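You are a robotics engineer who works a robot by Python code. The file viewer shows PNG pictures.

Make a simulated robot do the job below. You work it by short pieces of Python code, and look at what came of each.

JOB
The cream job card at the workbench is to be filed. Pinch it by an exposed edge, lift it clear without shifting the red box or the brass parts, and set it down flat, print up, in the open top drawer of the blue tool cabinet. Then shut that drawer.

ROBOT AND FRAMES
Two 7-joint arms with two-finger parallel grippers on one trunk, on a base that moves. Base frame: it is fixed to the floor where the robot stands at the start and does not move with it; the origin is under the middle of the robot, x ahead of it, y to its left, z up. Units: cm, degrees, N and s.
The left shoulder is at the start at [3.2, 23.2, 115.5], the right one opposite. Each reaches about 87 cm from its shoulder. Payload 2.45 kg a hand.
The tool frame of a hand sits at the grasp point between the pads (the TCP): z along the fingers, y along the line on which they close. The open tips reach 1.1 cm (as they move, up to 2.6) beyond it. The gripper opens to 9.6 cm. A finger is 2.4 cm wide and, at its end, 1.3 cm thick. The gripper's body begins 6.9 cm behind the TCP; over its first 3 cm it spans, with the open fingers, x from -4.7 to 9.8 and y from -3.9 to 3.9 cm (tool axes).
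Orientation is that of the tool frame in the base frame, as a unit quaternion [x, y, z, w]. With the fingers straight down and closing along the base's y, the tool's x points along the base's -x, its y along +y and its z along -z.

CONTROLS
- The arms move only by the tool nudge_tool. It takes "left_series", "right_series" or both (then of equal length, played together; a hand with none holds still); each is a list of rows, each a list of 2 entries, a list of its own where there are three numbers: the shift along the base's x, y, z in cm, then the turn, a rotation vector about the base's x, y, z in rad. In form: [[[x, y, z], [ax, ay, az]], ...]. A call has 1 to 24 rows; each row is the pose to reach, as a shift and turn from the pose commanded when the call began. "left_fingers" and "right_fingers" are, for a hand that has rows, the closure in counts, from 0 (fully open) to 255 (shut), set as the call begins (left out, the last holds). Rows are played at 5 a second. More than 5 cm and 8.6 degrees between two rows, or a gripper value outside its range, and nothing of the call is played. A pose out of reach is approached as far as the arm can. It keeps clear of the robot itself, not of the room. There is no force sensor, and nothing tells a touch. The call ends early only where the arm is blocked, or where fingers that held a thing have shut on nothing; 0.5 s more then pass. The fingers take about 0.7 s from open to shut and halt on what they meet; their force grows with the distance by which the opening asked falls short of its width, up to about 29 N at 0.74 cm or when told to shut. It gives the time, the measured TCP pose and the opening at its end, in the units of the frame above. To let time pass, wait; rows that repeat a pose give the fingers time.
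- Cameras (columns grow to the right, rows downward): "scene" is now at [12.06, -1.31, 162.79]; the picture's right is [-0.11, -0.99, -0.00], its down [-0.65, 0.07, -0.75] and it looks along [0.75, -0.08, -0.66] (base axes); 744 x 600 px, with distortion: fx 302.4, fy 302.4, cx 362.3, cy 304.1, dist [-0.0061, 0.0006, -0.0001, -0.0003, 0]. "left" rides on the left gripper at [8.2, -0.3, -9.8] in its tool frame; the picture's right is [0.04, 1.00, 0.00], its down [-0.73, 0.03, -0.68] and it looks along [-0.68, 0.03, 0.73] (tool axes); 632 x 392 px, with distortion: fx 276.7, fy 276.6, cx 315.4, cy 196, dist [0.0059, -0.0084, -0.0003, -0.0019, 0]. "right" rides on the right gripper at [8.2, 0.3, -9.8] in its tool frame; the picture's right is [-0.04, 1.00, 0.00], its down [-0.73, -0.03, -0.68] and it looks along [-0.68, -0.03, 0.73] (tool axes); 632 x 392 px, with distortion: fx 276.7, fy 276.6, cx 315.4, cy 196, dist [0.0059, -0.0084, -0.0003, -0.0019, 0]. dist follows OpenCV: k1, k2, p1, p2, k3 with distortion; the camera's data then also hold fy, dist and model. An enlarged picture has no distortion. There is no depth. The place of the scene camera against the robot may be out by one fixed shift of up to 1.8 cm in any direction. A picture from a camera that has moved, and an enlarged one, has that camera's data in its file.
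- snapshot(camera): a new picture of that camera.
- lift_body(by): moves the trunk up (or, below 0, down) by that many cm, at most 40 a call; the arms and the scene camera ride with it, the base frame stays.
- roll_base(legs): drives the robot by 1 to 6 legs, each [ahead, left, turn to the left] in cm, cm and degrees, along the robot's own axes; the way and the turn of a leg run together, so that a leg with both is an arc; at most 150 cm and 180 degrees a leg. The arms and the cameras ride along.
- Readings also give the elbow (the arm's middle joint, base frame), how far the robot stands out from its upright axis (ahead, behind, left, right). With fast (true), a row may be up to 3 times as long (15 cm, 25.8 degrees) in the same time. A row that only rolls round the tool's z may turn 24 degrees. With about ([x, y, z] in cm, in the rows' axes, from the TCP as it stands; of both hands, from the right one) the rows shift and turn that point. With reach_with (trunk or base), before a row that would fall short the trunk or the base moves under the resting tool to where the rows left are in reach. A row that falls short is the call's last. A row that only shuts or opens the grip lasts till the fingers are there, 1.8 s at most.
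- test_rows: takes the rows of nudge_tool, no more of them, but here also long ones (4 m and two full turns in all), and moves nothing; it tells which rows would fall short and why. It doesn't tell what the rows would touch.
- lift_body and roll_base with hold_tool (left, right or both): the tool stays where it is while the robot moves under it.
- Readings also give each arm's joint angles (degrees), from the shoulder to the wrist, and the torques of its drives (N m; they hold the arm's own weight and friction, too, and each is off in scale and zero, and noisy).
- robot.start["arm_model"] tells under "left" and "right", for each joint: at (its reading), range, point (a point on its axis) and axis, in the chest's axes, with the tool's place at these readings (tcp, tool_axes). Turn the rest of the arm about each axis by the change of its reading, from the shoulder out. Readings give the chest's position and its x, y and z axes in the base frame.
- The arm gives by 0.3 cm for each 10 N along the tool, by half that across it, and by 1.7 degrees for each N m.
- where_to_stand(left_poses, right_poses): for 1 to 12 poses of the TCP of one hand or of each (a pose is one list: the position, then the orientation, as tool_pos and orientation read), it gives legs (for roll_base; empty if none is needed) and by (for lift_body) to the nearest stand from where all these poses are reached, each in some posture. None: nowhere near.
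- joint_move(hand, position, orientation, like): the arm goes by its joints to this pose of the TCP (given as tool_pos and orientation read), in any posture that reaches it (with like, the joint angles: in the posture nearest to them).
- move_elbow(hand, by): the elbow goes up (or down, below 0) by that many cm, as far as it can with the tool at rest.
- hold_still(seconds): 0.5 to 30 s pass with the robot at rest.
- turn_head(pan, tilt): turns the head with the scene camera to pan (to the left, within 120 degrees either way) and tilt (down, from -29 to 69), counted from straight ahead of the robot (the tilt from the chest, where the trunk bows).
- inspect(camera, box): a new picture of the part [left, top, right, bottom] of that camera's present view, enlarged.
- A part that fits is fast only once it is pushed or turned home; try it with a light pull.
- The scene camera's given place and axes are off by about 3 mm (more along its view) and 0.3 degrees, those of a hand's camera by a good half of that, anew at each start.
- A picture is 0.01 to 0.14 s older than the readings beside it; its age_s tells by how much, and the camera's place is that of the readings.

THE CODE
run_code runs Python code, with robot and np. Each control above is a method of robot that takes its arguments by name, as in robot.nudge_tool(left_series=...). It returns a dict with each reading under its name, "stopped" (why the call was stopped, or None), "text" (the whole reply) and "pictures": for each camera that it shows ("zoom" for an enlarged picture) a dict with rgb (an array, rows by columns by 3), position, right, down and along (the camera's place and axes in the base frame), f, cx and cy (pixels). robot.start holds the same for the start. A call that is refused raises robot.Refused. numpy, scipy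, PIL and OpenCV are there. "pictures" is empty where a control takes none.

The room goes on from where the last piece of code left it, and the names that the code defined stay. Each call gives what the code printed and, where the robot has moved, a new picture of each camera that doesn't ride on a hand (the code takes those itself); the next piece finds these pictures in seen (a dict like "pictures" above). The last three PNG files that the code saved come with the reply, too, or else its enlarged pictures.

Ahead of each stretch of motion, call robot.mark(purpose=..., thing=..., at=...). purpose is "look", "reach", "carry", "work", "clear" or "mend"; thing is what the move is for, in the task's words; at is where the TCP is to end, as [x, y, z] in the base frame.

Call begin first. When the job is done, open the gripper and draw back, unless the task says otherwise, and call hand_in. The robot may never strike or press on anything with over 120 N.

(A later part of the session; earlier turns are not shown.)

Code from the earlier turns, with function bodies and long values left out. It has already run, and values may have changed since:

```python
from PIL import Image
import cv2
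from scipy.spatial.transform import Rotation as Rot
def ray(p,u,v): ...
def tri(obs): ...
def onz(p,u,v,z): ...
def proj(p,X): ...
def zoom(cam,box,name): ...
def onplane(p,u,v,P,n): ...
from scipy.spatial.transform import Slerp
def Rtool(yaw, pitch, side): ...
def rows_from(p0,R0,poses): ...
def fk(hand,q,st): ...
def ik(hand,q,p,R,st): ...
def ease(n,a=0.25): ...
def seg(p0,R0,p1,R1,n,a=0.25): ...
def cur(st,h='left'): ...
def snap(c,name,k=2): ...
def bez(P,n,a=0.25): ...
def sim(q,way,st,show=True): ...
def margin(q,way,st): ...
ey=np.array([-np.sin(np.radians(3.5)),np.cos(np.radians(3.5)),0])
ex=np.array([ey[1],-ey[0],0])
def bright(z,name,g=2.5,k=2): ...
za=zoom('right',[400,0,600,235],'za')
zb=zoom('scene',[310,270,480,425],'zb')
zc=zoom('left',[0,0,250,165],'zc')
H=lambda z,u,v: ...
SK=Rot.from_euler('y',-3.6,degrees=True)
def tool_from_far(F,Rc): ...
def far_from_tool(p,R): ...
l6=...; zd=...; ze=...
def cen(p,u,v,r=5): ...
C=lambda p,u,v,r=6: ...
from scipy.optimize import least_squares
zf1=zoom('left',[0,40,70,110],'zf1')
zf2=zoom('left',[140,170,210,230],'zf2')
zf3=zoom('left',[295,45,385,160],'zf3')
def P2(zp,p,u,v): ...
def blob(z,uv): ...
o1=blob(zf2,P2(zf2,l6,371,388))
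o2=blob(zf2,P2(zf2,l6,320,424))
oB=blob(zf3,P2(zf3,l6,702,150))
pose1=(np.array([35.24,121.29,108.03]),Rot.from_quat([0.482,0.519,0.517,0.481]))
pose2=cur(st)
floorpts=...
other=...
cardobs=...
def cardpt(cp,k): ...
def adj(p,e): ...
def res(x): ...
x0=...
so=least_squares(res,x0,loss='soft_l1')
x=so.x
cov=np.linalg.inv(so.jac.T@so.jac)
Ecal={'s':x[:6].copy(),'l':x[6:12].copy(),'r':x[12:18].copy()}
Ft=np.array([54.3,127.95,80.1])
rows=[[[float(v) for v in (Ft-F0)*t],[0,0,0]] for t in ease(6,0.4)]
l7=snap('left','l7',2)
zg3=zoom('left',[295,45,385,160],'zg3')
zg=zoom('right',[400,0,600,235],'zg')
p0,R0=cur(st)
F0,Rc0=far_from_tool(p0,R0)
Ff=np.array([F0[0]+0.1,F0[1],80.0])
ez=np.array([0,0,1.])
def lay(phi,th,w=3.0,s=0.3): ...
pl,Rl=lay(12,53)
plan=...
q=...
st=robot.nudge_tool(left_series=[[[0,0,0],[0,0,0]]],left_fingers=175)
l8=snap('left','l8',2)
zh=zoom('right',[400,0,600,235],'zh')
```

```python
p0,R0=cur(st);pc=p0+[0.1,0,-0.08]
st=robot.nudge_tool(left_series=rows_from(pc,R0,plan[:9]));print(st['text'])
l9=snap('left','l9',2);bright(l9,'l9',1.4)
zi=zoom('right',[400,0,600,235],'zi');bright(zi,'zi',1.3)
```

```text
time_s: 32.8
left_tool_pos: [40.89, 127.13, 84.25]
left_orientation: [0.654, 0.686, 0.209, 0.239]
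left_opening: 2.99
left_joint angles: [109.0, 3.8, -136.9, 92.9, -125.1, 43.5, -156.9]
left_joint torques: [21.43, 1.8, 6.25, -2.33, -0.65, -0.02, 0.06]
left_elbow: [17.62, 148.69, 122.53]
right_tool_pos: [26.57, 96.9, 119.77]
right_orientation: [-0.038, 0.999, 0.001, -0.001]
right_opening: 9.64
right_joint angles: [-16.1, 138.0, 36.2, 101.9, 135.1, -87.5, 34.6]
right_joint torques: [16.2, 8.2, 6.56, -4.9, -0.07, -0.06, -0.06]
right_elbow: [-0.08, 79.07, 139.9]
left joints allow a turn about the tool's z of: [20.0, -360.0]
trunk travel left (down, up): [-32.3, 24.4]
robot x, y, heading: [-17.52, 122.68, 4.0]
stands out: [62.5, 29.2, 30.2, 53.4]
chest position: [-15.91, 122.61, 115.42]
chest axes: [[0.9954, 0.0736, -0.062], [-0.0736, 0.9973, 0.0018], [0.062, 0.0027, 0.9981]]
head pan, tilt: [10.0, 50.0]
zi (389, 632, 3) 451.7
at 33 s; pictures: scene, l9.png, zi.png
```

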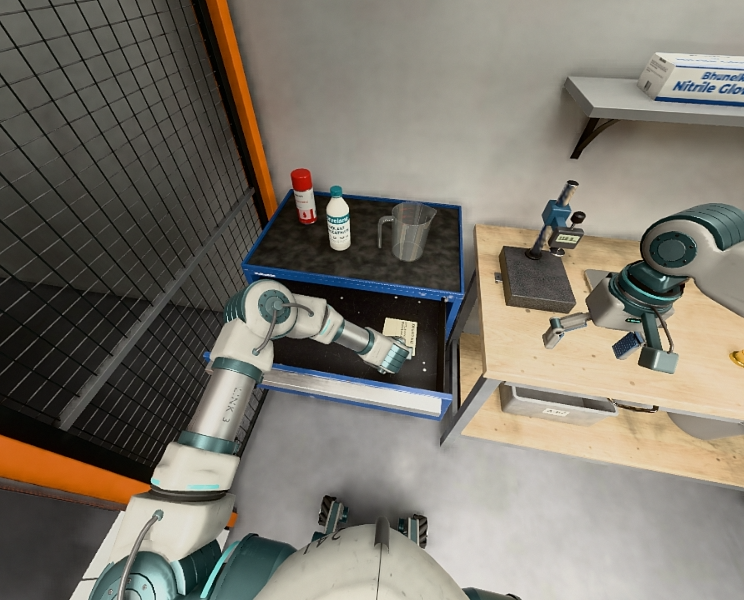

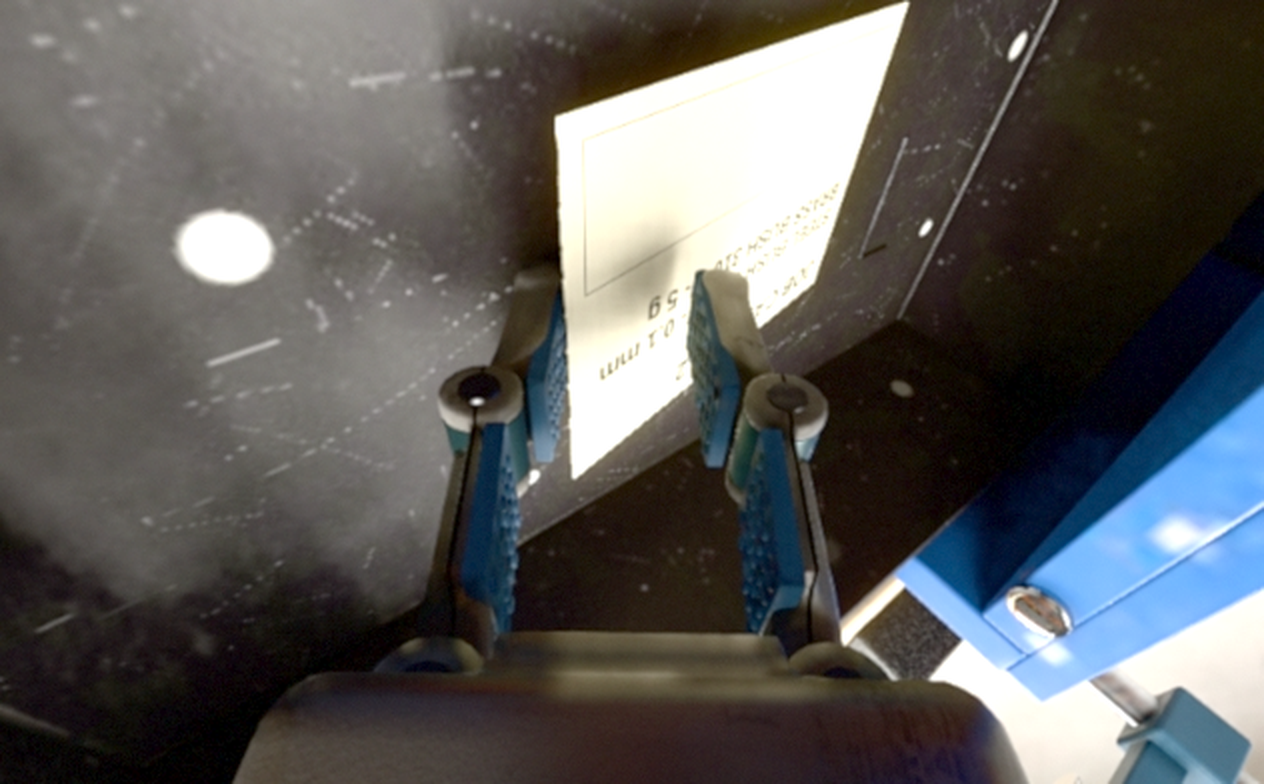

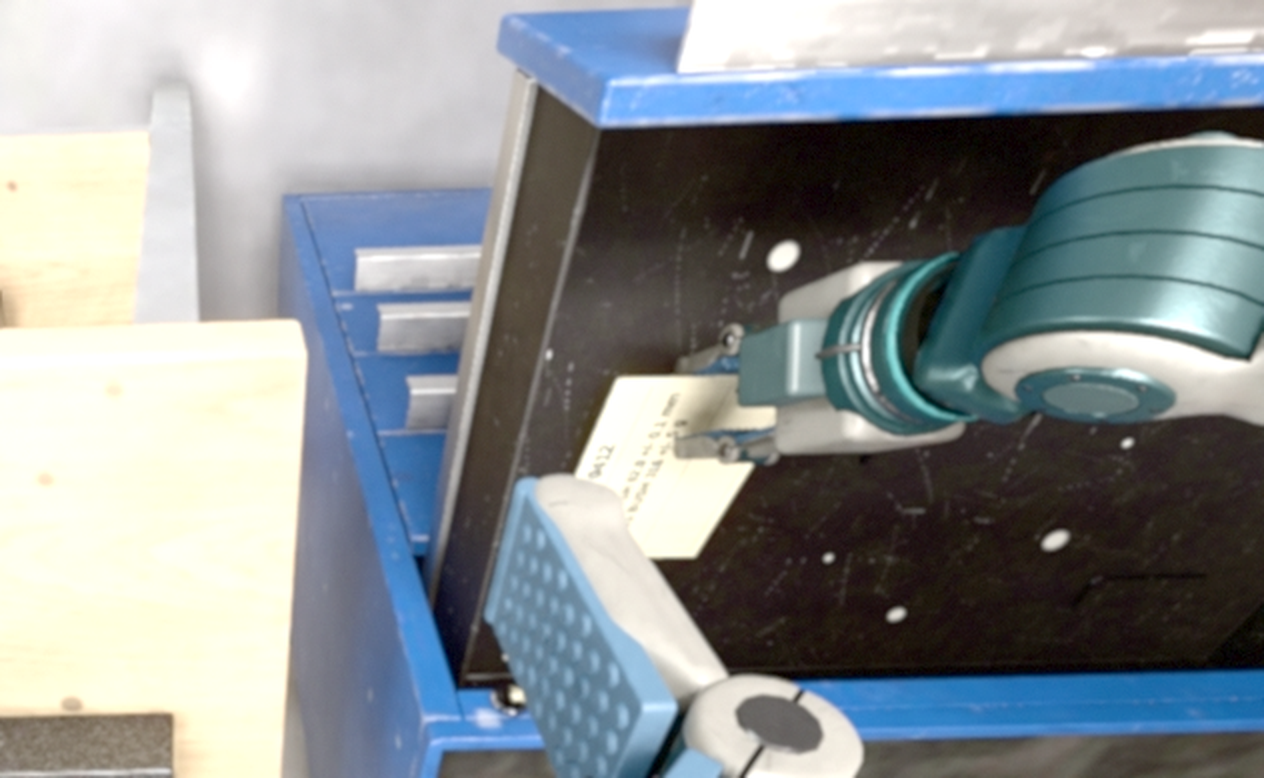

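```python
p0,R0=cur(st);R1=Rtool(3.5,58,1)*SK;p1=p0-2.5*ex+[0,0,-0.1]
robot.mark(purpose='clear',thing='cream job card',at=p1.round(1).tolist())
st=robot.nudge_tool(left_series=rows_from(p0,R0,seg(p0,R0,p1,R1,5,0.35)));print(st['left_tool_pos'],st['left_joint angles'],st['stopped'])
l10=snap('left','l10',2)
zj=zoom('right',[400,0,600,235],'zj');bright(zj,'zj',1.0)
zk=zoom('scene',[310,270,480,425],'zk');Image.fromarray(zk['rgb']).resize((1488,1206),Image.LANCZOS).save('zk.png')
```

```text
[38.4, 127.1, 84.06] [110.6, 4.4, -136.6, 95.9, -118.6, 42.7, -160.7] None
zj (389, 632, 3) 451.7
zk (603, 744, 3) 1173.6
at 34 s; pictures: scene, l10.png, zj.png, zk.png
```

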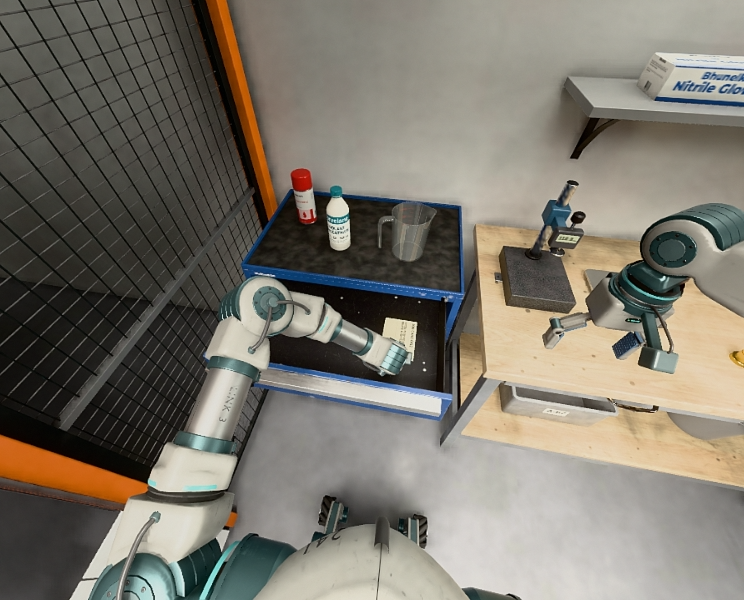

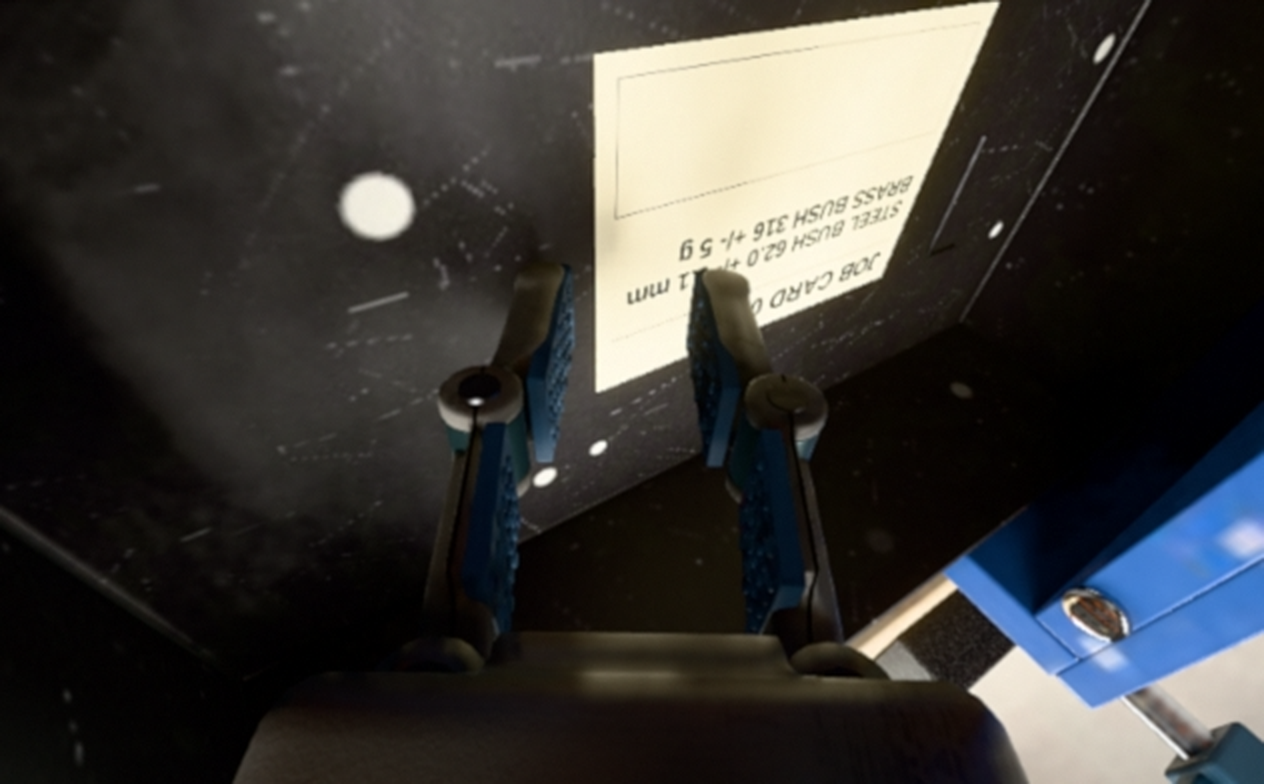

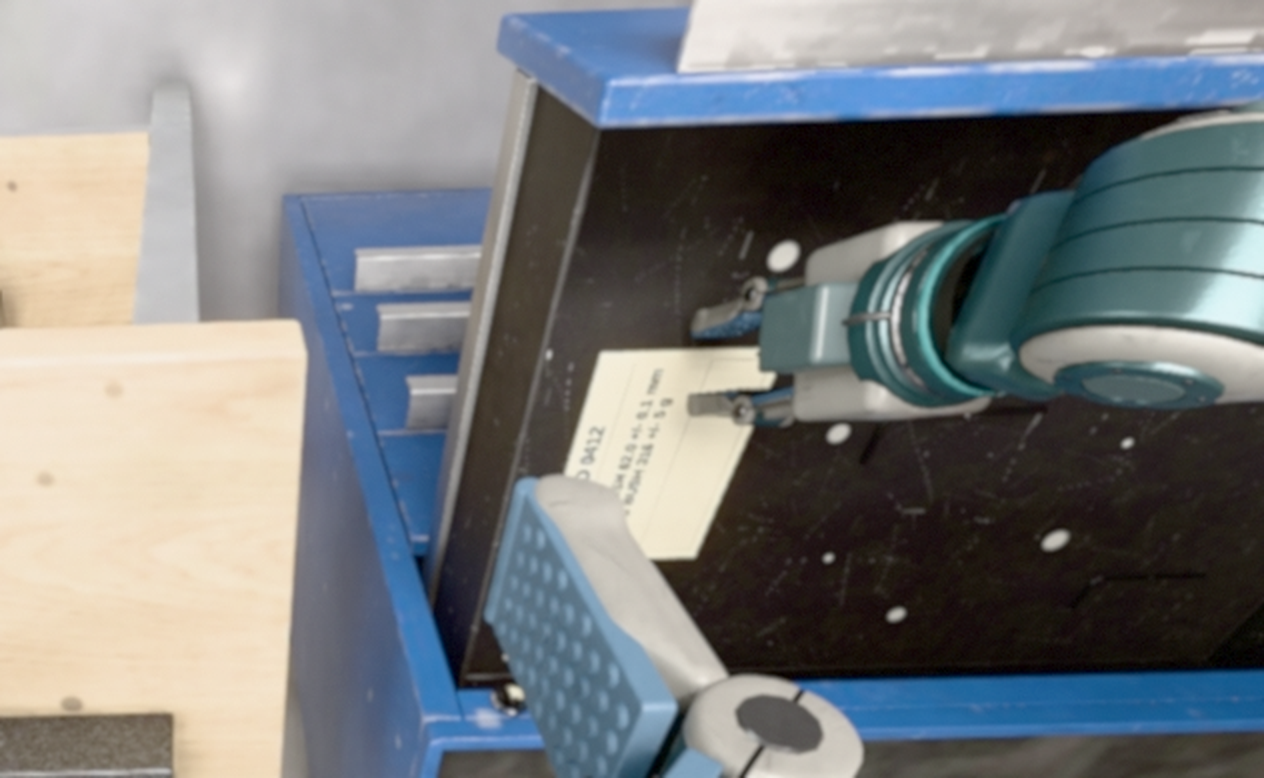

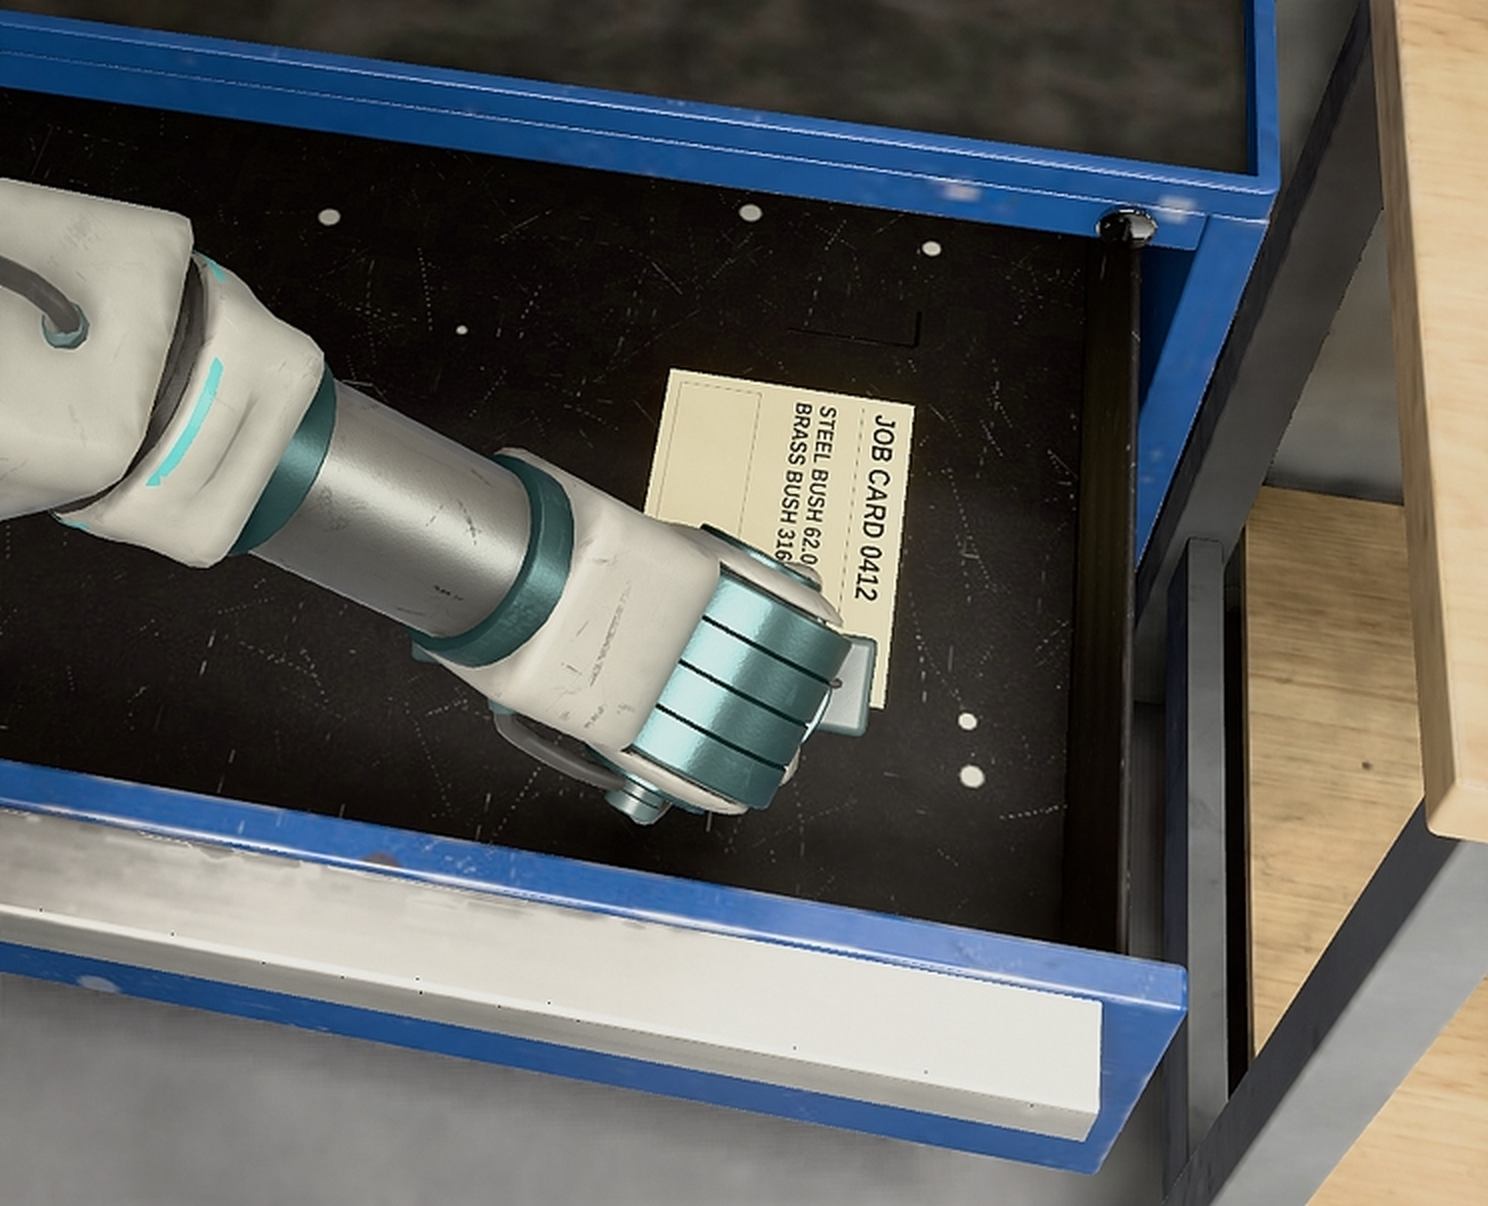

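```python
zs=adj(zk,Ecal['s']);la=adj(l10,Ecal['l'])
cs=[onz(*H(la,u,v),80.05) for u,v in [(594,54),(999,2),(883,276),(596,392)]];print(cs,[np.linalg.norm(cs[i]-cs[i-1]).round(2) for i in range(4)])
Hr=np.array([24.61,114.37,92.76])
hT=onplane(*H(zs,1099,1112),Hr,ey);print('handle outer top',hT,onz(*H(zs,1099,1112),92.76),onz(*H(zs,0,906),92.76))
hT=onz(*H(zs,1099,1112),92.76);print('lip bottom',onplane(*H(zs,1085,1140),hT,ex),'panel outer',onz(*H(zs,1185,1008),93.1))
print('frame',tri([H(adj(zc,Ecal['l']),922,640),H(adj(l9,Ecal['l']),983,610)]),tri([H(adj(zc,Ecal['l']),1089,708),H(adj(l9,Ecal['l']),1044,699)]))
from scipy.interpolate import CubicSpline
for yaw,pit,yy,pit2 in ((3.5,58,129,50),(18,58,133,50),(28,58,136,50),(18,65,135,50)):
    lip=hT+ey*(yy-hT[1]);Rp=Rtool(yaw,pit,1);Rp2=Rtool(yaw,pit2,1)
    Ps=lip-4.2*ex;Ps[2]=92.9
    p0,R0=cur(st)
    way=[('up',[33,127.5,99],R0),('over',Ps+[1,0,6],Rp),('start',Ps,Rp),('end',Ps+33*ex,Rp2),('back',Ps+18*ex+[0,0,8],Rp2)]
    print(yaw,pit,yy);sim(st['left_joint angles'],way,st)
    print(robot.test_rows(left_series=rows_from(p0,R0,[(p,R) for _,p,R in way]))['text'])
```

```text
[array([ 39.46, 132.29,  80.05]), array([ 53.91, 133.05,  80.05]), array([ 54.72, 122.8 ,  80.05]), array([ 40.02, 122.06,  80.05])] [np.float64(10.25), np.float64(14.47), np.float64(10.28), np.float64(14.72)]
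handle outer top [ 21.16 114.16  92.89] [ 21.22 114.14  92.76] [ 19.19 147.46  92.76]
lip bottom [ 21.22 114.12  90.46] panel outer [ 24.82 112.02  93.1 ]
frame (array([ 54.72, 113.71,  93.15]), [0.03, 0.03]) (array([ 54.95, 111.79,  96.94]), [0.02, 0.02])
3.5 58 129
   up [ 130.   11. -129.  112. -102.   49. -168.] 0.0 elbow [ 12. 152. 134.] ymax 152 wrist [ 22. 128. 117.]
   over [ 139.    9. -123.  140. -106.   60. -139.] 0.0 elbow [  9. 151. 139.] ymax 153 wrist [  6. 128. 116.]
   start [ 130.    3. -128.  140. -118.   63. -128.] 0.0 elbow [ 13. 148. 134.] ymax 150 wrist [  5. 128. 110.]
   end [ 120.   -3. -147.   79.  -98.   32. -172.] 0.086 elbow [ 16. 145. 128.] ymax 150 wrist [ 36. 129. 109.]
   back [ 142.    2. -141.  115. -107.   40. -154.] 0.0 elbow [  8. 147. 140.] ymax 147 wrist [ 21. 129. 117.]
left hand would fall short: row 4 (row 4: joint 3, 7 at its end (1 is at the shoulder); short by 1.1 cm and 0.0 degrees; another posture of the arm reaches the last pose; with reach_with the robot looks for a place from which the rows are in reach)
18 58 133
   up [ 130.   11. -129.  112. -102.   49. -168.] 0.0 elbow [ 12. 152. 134.] ymax 152 wrist [ 22. 128. 117.]
   over [ 140.   10. -125.  141. -101.   64. -131.] 0.0 elbow [  8. 152. 139.] ymax 153 wrist [  6. 129. 116.]
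   start [ 131.    4. -130.  141. -113.   65. -119.] 0.0 elbow [ 12. 148. 135.] ymax 151 wrist [  5. 129. 110.]
   end [ 116.    3. -141.   79. -102.   47. -169.] 0.0 elbow [ 16. 148. 127.] ymax 150 wrist [ 36. 131. 109.]
   back [ 137.    9. -136.  115. -104.   56. -150.] 0.0 elbow [ 10. 151. 137.] ymax 151 wrist [ 21. 130. 117.]
every row is in reach
28 58 136
   up [ 130.   11. -129.  112. -102.   49. -168.] 0.0 elbow [ 12. 152. 134.] ymax 152 wrist [ 22. 128. 117.]
   over [ 141.   12. -128.  141.  -98.   66. -126.] 0.0 elbow [  8. 153. 139.] ymax 153 wrist [  7. 131. 116.]
   start [ 132.    6. -133.  142. -109.   67. -114.] 0.0 elbow [ 12. 150. 135.] ymax 152 wrist [  6. 131. 110.]
   end [ 116.    3. -141.   77. -100.   52. -165.] 0.0 elbow [ 17. 148. 126.] ymax 151 wrist [ 37. 131. 109.]
   back [ 137.    9. -137.  114. -101.   60. -146.] 0.0 elbow [ 10. 152. 137.] ymax 152 wrist [ 22. 131. 117.]
every row is in reach
18 65 135
   up [ 130.   11. -129.  112. -102.   49. -168.] 0.0 elbow [ 12. 152. 134.] ymax 152 wrist [ 22. 128. 117.]
   over [ 141.   17. -128.  140.  -96.   59. -141.] 0.0 elbow [  7. 156. 139.] ymax 156 wrist [  8. 132. 118.]
   start [ 132.   12. -132.  141. -109.   60. -129.] 0.0 elbow [ 11. 153. 135.] ymax 155 wrist [  7. 132. 112.]
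   end [ 116.    6. -141.   81. -104.   46. -169.] 0.0 elbow [ 16. 150. 127.] ymax 154 wrist [ 36. 133. 109.]
   back [ 137.   12. -137.  117. -107.   56. -151.] 0.0 elbow [ 10. 153. 137.] ymax 153 wrist [ 21. 132. 117.]
every row is in reach
at 34 s; pictures: scene
```

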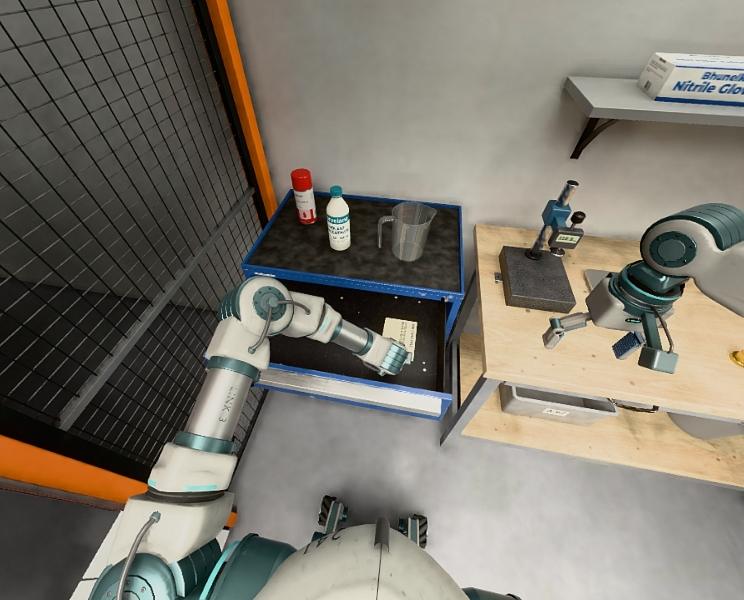

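```python
def spl(W,n,a=0.25):
    W=np.array(W,float);s=np.r_[0,np.cumsum(np.linalg.norm(np.diff(W,axis=0),axis=1))];cs=CubicSpline(s/s[-1],W,bc_type='natural');return cs(ease(n,a))
Rp=Rtool(25,55,1);lip=hT+ey*(133.5-hT[1]);Ps=lip-4.3*ex;Ps[2]=92.9
p0,R0=cur(st);n=17
W=spl([p0,[35.8,127.5,92],[30.5,129,98.2],[22,131.6,99.3],[16.8,133,97],Ps],n,0.2);sl=Slerp([0,1],Rot.concatenate([R0,Rp]))
poses=[(w,sl(t)) for w,t in zip(W,ease(n,0.3))];print(W.round(1))
t=robot.test_rows(left_series=rows_from(p0,R0,poses+[(Ps+k*ex,Rp) for k in (10,20,30,34)]));print(t['text'])
if 'every row' in t['text']:
    robot.mark(purpose='reach',thing='top drawer of the blue tool cabinet',at=Ps.round(1).tolist())
    st=robot.nudge_tool(left_series=rows_from(p0,R0,poses),left_fingers=255);print(st['text'])
    l11=snap('left','l11',2);r11=snap('right','r11',2)
    zm=zoom('scene',[310,280,480,435],'zm')
```

```text
[[ 38.3 127.1  84.4]
 [ 38.  127.1  85.6]
 [ 37.5 127.2  87.4]
 [ 36.7 127.3  89.8]
 [ 35.7 127.5  92.3]
 [ 34.3 127.9  94.6]
 [ 32.6 128.4  96.6]
 [ 30.6 129.   98.1]
 [ 28.3 129.7  99.1]
 [ 25.9 130.4  99.5]
 [ 23.2 131.2  99.4]
 [ 20.5 132.   99. ]
 [ 18.  132.7  98.1]
 [ 16.5 133.1  96.4]
 [ 15.9 133.2  94.5]
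 [ 15.8 133.2  93.3]
 [ 15.7 133.2  92.9]]
left hand would fall short: row 21 (row 21: joint 7 at its end (1 is at the shoulder); short by 1.6 cm and 0.0 degrees; another posture of the arm reaches the last pose; with reach_with the robot looks for a place from which the rows are in reach)
at 34 s; pictures: scene
```

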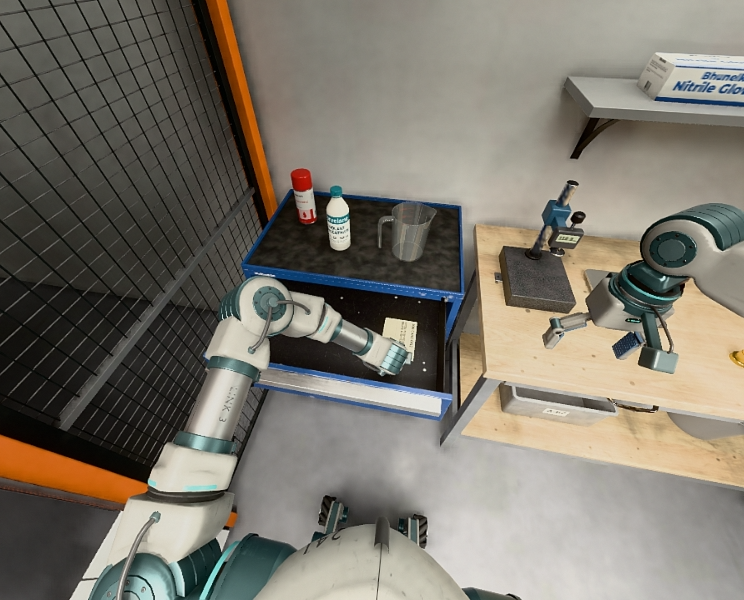

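```python
t=robot.test_rows(left_series=rows_from(p0,R0,poses+[(Ps+k*ex,Rtool(25,55-9*min(1,k/30),1)) for k in (10,20,30,34)]));print(t['text'])
if 'every row' in t['text']:
    robot.mark(purpose='reach',thing='top drawer of the blue tool cabinet',at=Ps.round(1).tolist())
    st=robot.nudge_tool(left_series=rows_from(p0,R0,poses),left_fingers=255);print(st['text'])
    l11=snap('left','l11',2);r11=snap('right','r11',2)
    zm=zoom('scene',[310,280,480,435],'zm')
```

```text
every row is in reach
time_s: 38.3
left_tool_pos: [15.79, 133.17, 93.08]
left_orientation: [0.513, 0.804, 0.254, 0.159]
left_opening: 0.0
left_joint angles: [130.4, 1.7, -129.2, 140.8, -109.6, 70.5, -111.9]
left_joint torques: [12.97, 4.28, 3.83, 0.0, -0.3, 0.49, 0.04]
left_elbow: [12.39, 146.6, 134.82]
right_tool_pos: [26.56, 96.9, 119.78]
right_orientation: [-0.038, 0.999, 0.001, -0.001]
right_opening: 9.64
right_joint angles: [-16.2, 138.1, 36.2, 101.7, 135.0, -87.4, 34.5]
right_joint torques: [15.89, 8.6, 6.63, -5.06, -0.06, -0.04, -0.03]
right_elbow: [0.05, 79.36, 139.72]
left joints allow a turn about the tool's z of: [70.0, -300.0]
trunk travel left (down, up): [-32.3, 24.4]
robot x, y, heading: [-17.52, 122.68, 4.0]
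stands out: [47.5, 29.3, 30.1, 53.3]
chest position: [-16.07, 122.54, 115.57]
chest axes: [[0.9954, 0.0736, -0.0612], [-0.0736, 0.9973, 0.0017], [0.0612, 0.0028, 0.9981]]
head pan, tilt: [10.0, 50.0]
zm (603, 744, 3) 1173.6
at 38 s; pictures: scene, l11.png, r11.png, zm.png
```

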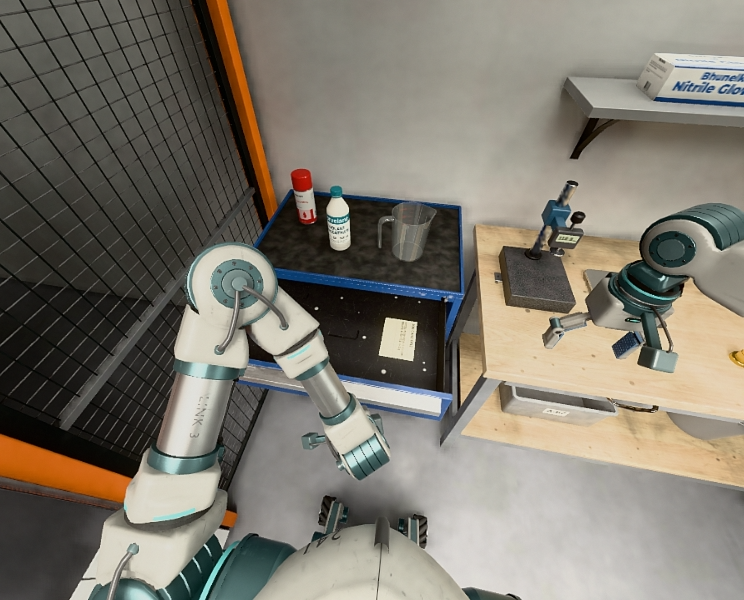

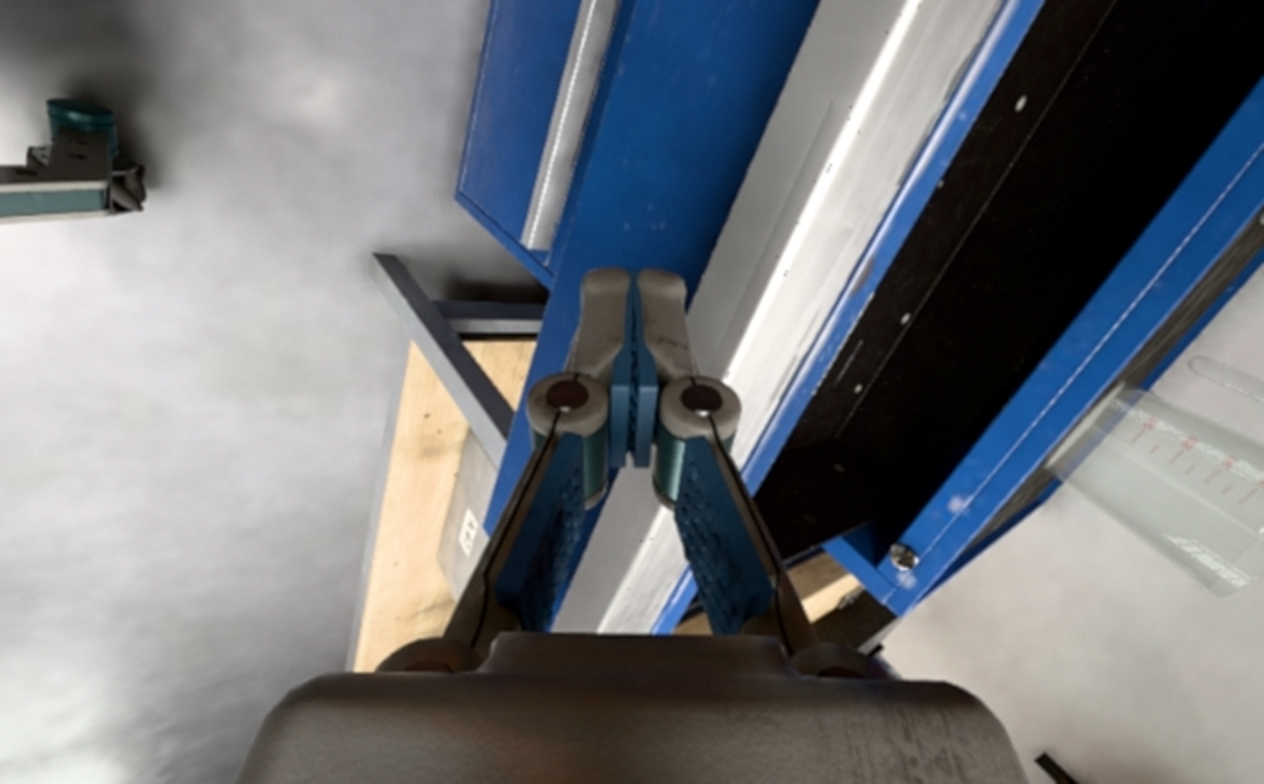

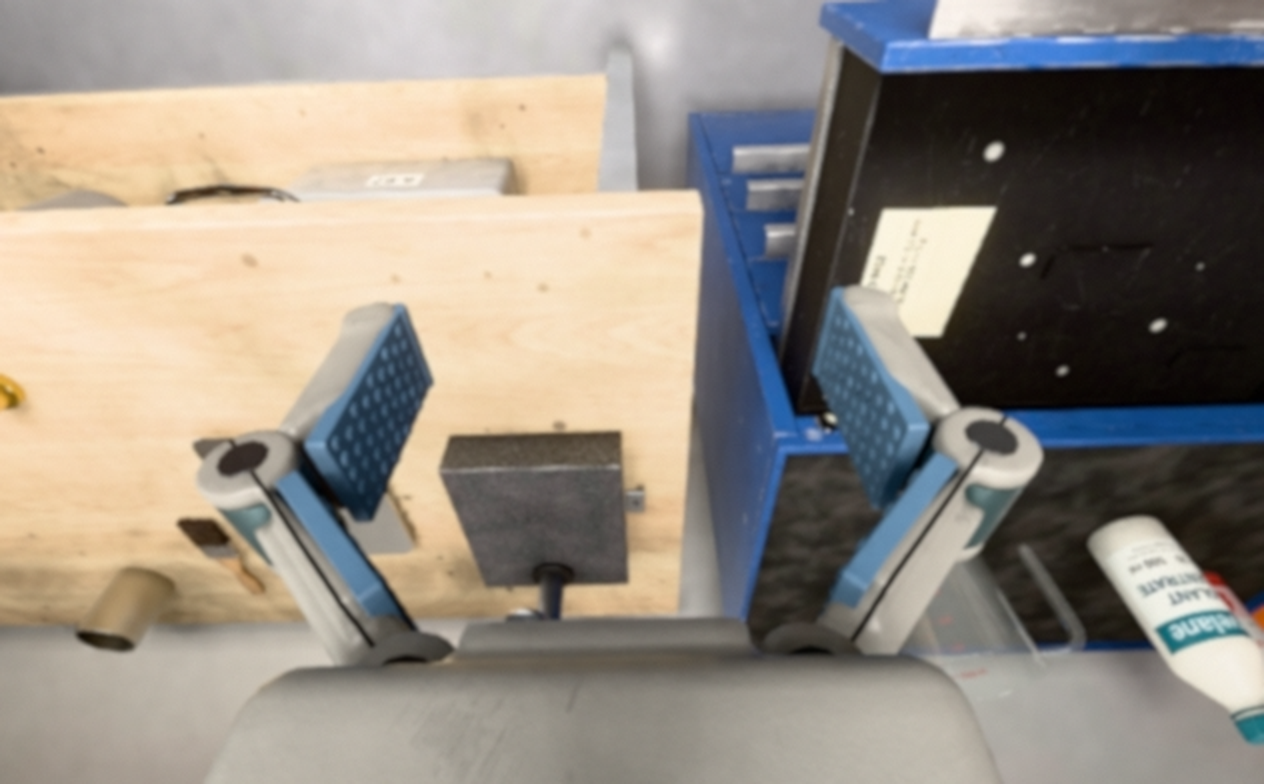

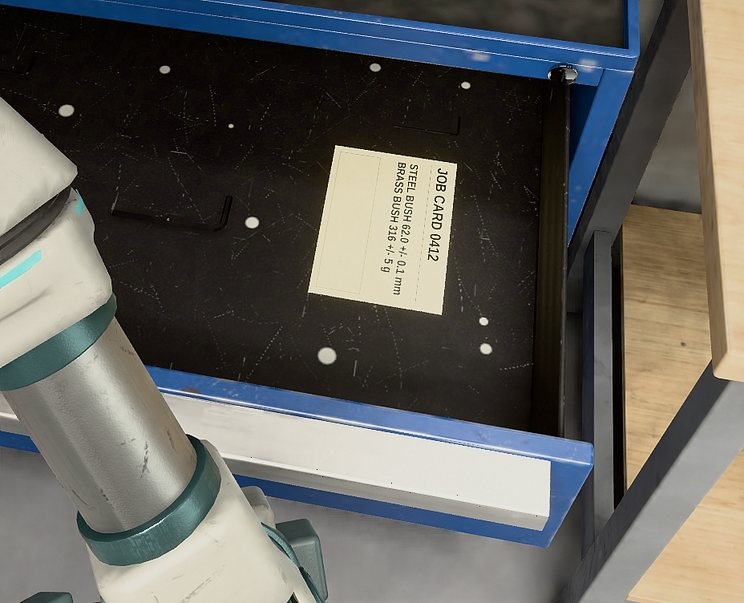

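```python
la=adj(l11,Ecal['l']);lo=onplane(*H(la,750,165),hT,ex);hi=onplane(*H(la,834,150),hT,ex);print(lo,hi)
ct=np.array([-1.0,1.15,2.4]);p0,R0=cur(st);T0=p0+R0.apply(ct);gap=(hT-T0)@ex;print('tip',T0,'gap',gap)
D=gap+29.95-1.0;n=22;poses=[]
for i,t in enumerate(ease(n,0.3)):
    R=Rtool(25,55-9*t,1);T=T0+D*t*ex;T[2]=T0[2]+(91.6-T0[2])*min(1,(i+1)/3);poses.append((T-R.apply(ct),R))
rows=rows_from(Ps,Rp,poses);t=robot.test_rows(left_series=rows);print(t['text'],poses[-1][0])
if 'every row' in t['text'] and lo[2]<91.0 and hi[2]>92.2:
    robot.mark(purpose='work',thing='top drawer of the blue tool cabinet',at=(poses[-1][0]+ex).round(1).tolist())
    st=robot.nudge_tool(left_series=rows);print(st['text'])
    l12=snap('left','l12',2)
    zn=zoom('right',[340,120,480,250],'zn');bright(zn,'zn',1.0)
    zo=zoom('scene',[400,275,475,335],'zo')
```

```text
[ 19.76 137.97  90.2 ] [ 19.7  139.04  92.39]
tip [ 18.30885285 133.24870164  91.76406445] gap 1.7391589452981222
every row is in reach [ 46.25743902 134.97434995  92.52755839]
time_s: 43.0
left_tool_pos: [46.28, 134.7, 92.68]
left_orientation: [0.5, 0.781, 0.318, 0.199]
left_opening: 0.0
left_joint angles: [112.4, 6.8, -131.7, 85.7, -115.1, 61.9, -157.8]
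left_joint torques: [22.02, 2.89, 5.92, -2.54, -0.79, 0.2, 0.04]
left_elbow: [16.61, 150.28, 124.83]
right_tool_pos: [26.58, 96.89, 119.76]
right_orientation: [-0.037, 0.999, 0.001, -0.001]
right_opening: 9.64
right_joint angles: [-16.1, 138.0, 36.1, 101.9, 135.0, -87.4, 34.5]
right_joint torques: [16.87, 8.33, 6.62, -4.75, -0.04, -0.08, -0.02]
right_elbow: [0.08, 78.79, 140.06]
left joints allow a turn about the tool's z of: [20.0, -360.0]
trunk travel left (down, up): [-32.3, 24.4]
robot x, y, heading: [-17.52, 122.68, 4.0]
stands out: [67.6, 29.3, 32.3, 53.4]
chest position: [-15.93, 122.75, 115.54]
chest axes: [[0.9954, 0.0736, -0.0619], [-0.0736, 0.9973, 0.0016], [0.0618, 0.0029, 0.9981]]
head pan, tilt: [10.0, 50.0]
zn (389, 632, 3) 827.3
zo (603, 744, 3) 2994.8
at 43 s; pictures: scene, l12.png, zn.png, zo.png
```

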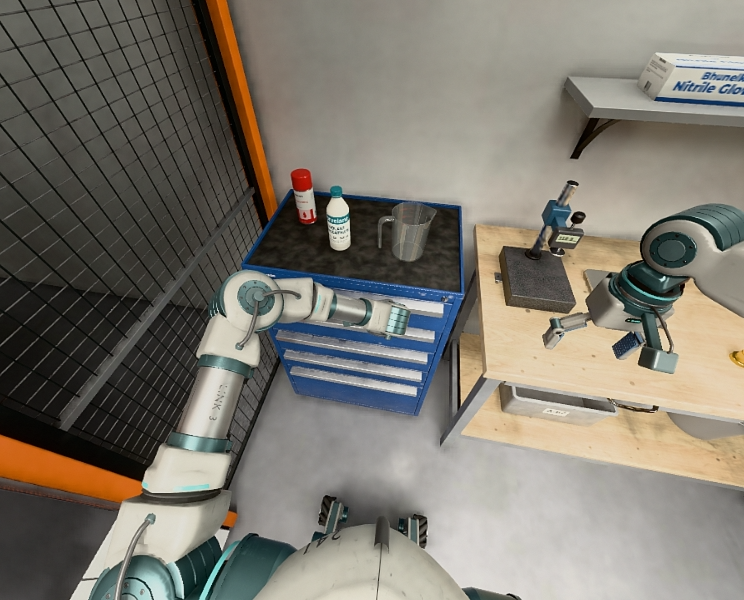

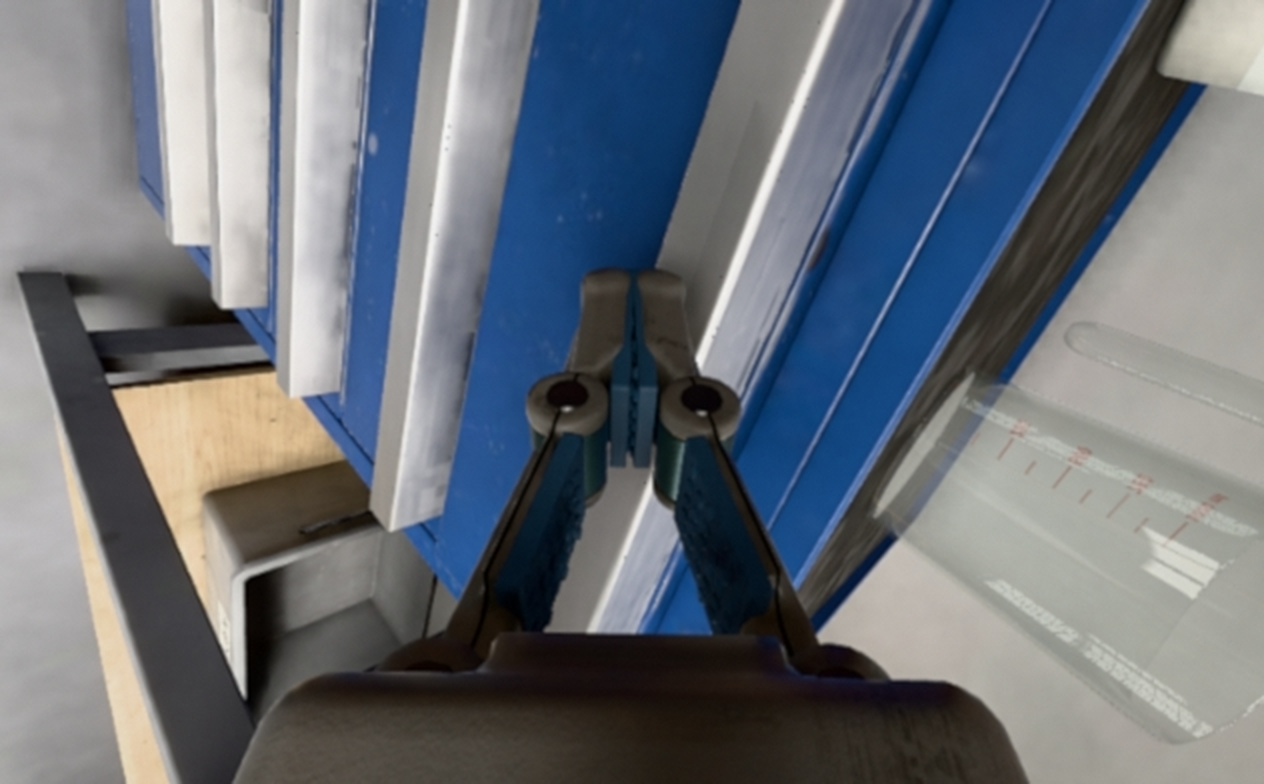

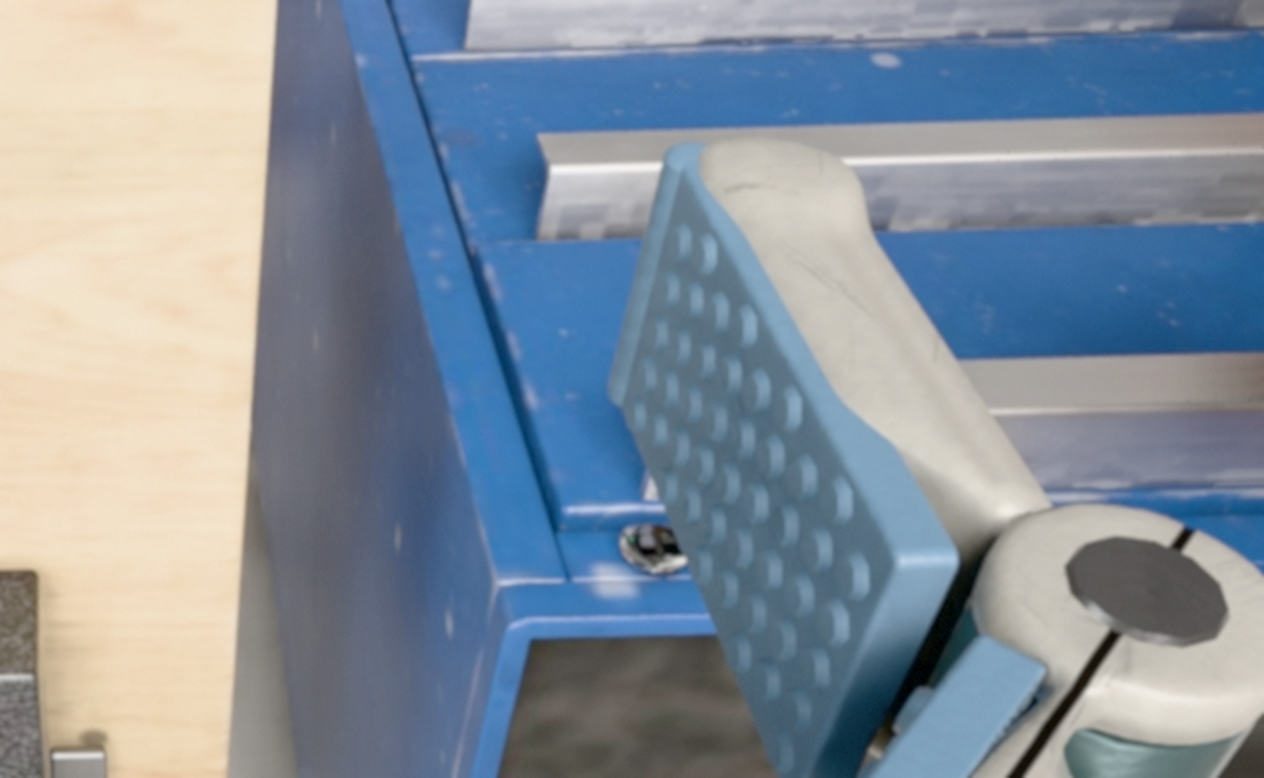

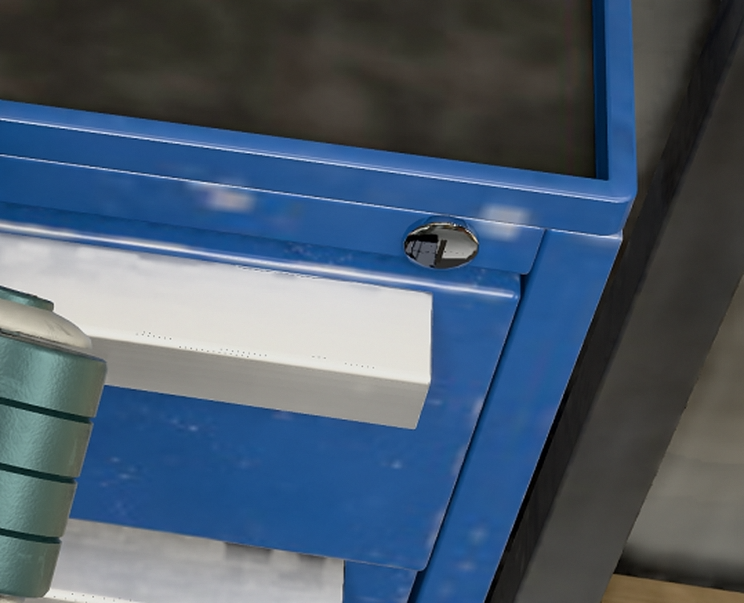

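```python
zp=zoom('scene',[390,295,470,400],'zp');Image.fromarray(zp['rgb']).resize((1488,1206),Image.LANCZOS).save('zp.png')
za_=adj(zo,Ecal['s']);a=onz(za_,430,384,92.76);print('top handle',a,(a-hT)@ex)
la=adj(l12,Ecal['l'])
for uv in [(389,530),(291,397),(221,307),(174,244)]:
    b=onplane(*H(la,*uv),hT,ey);print(b,(b-hT)@ex)
print('top by left',(onz(*H(la,778,150),92.39)-hT)@ex,(onz(*H(la,688,165),90.2)-hT)@ex)
print('panel top vs rail bottom',(onz(za_,517,297,93.0)-hT)@ex,(onz(za_,528,275,93.15)-hT)@ex)
```

```text
zp (603, 744, 3) 1732.9
top handle [ 50.09 116.1   92.76] 28.935806767927623
[ 51.18 115.97  77.84] 30.015837388067922
[ 51.27 115.98  63.13] 30.106280005321242
[ 51.11 115.97  48.29] 29.945967952178393
[ 51.1  115.97  33.94] 29.935986604194174
top by left 29.575358679392135 29.384552616062432
panel top vs rail bottom 32.47768846612015 33.26215514076462
at 43 s; pictures: zp.png
```

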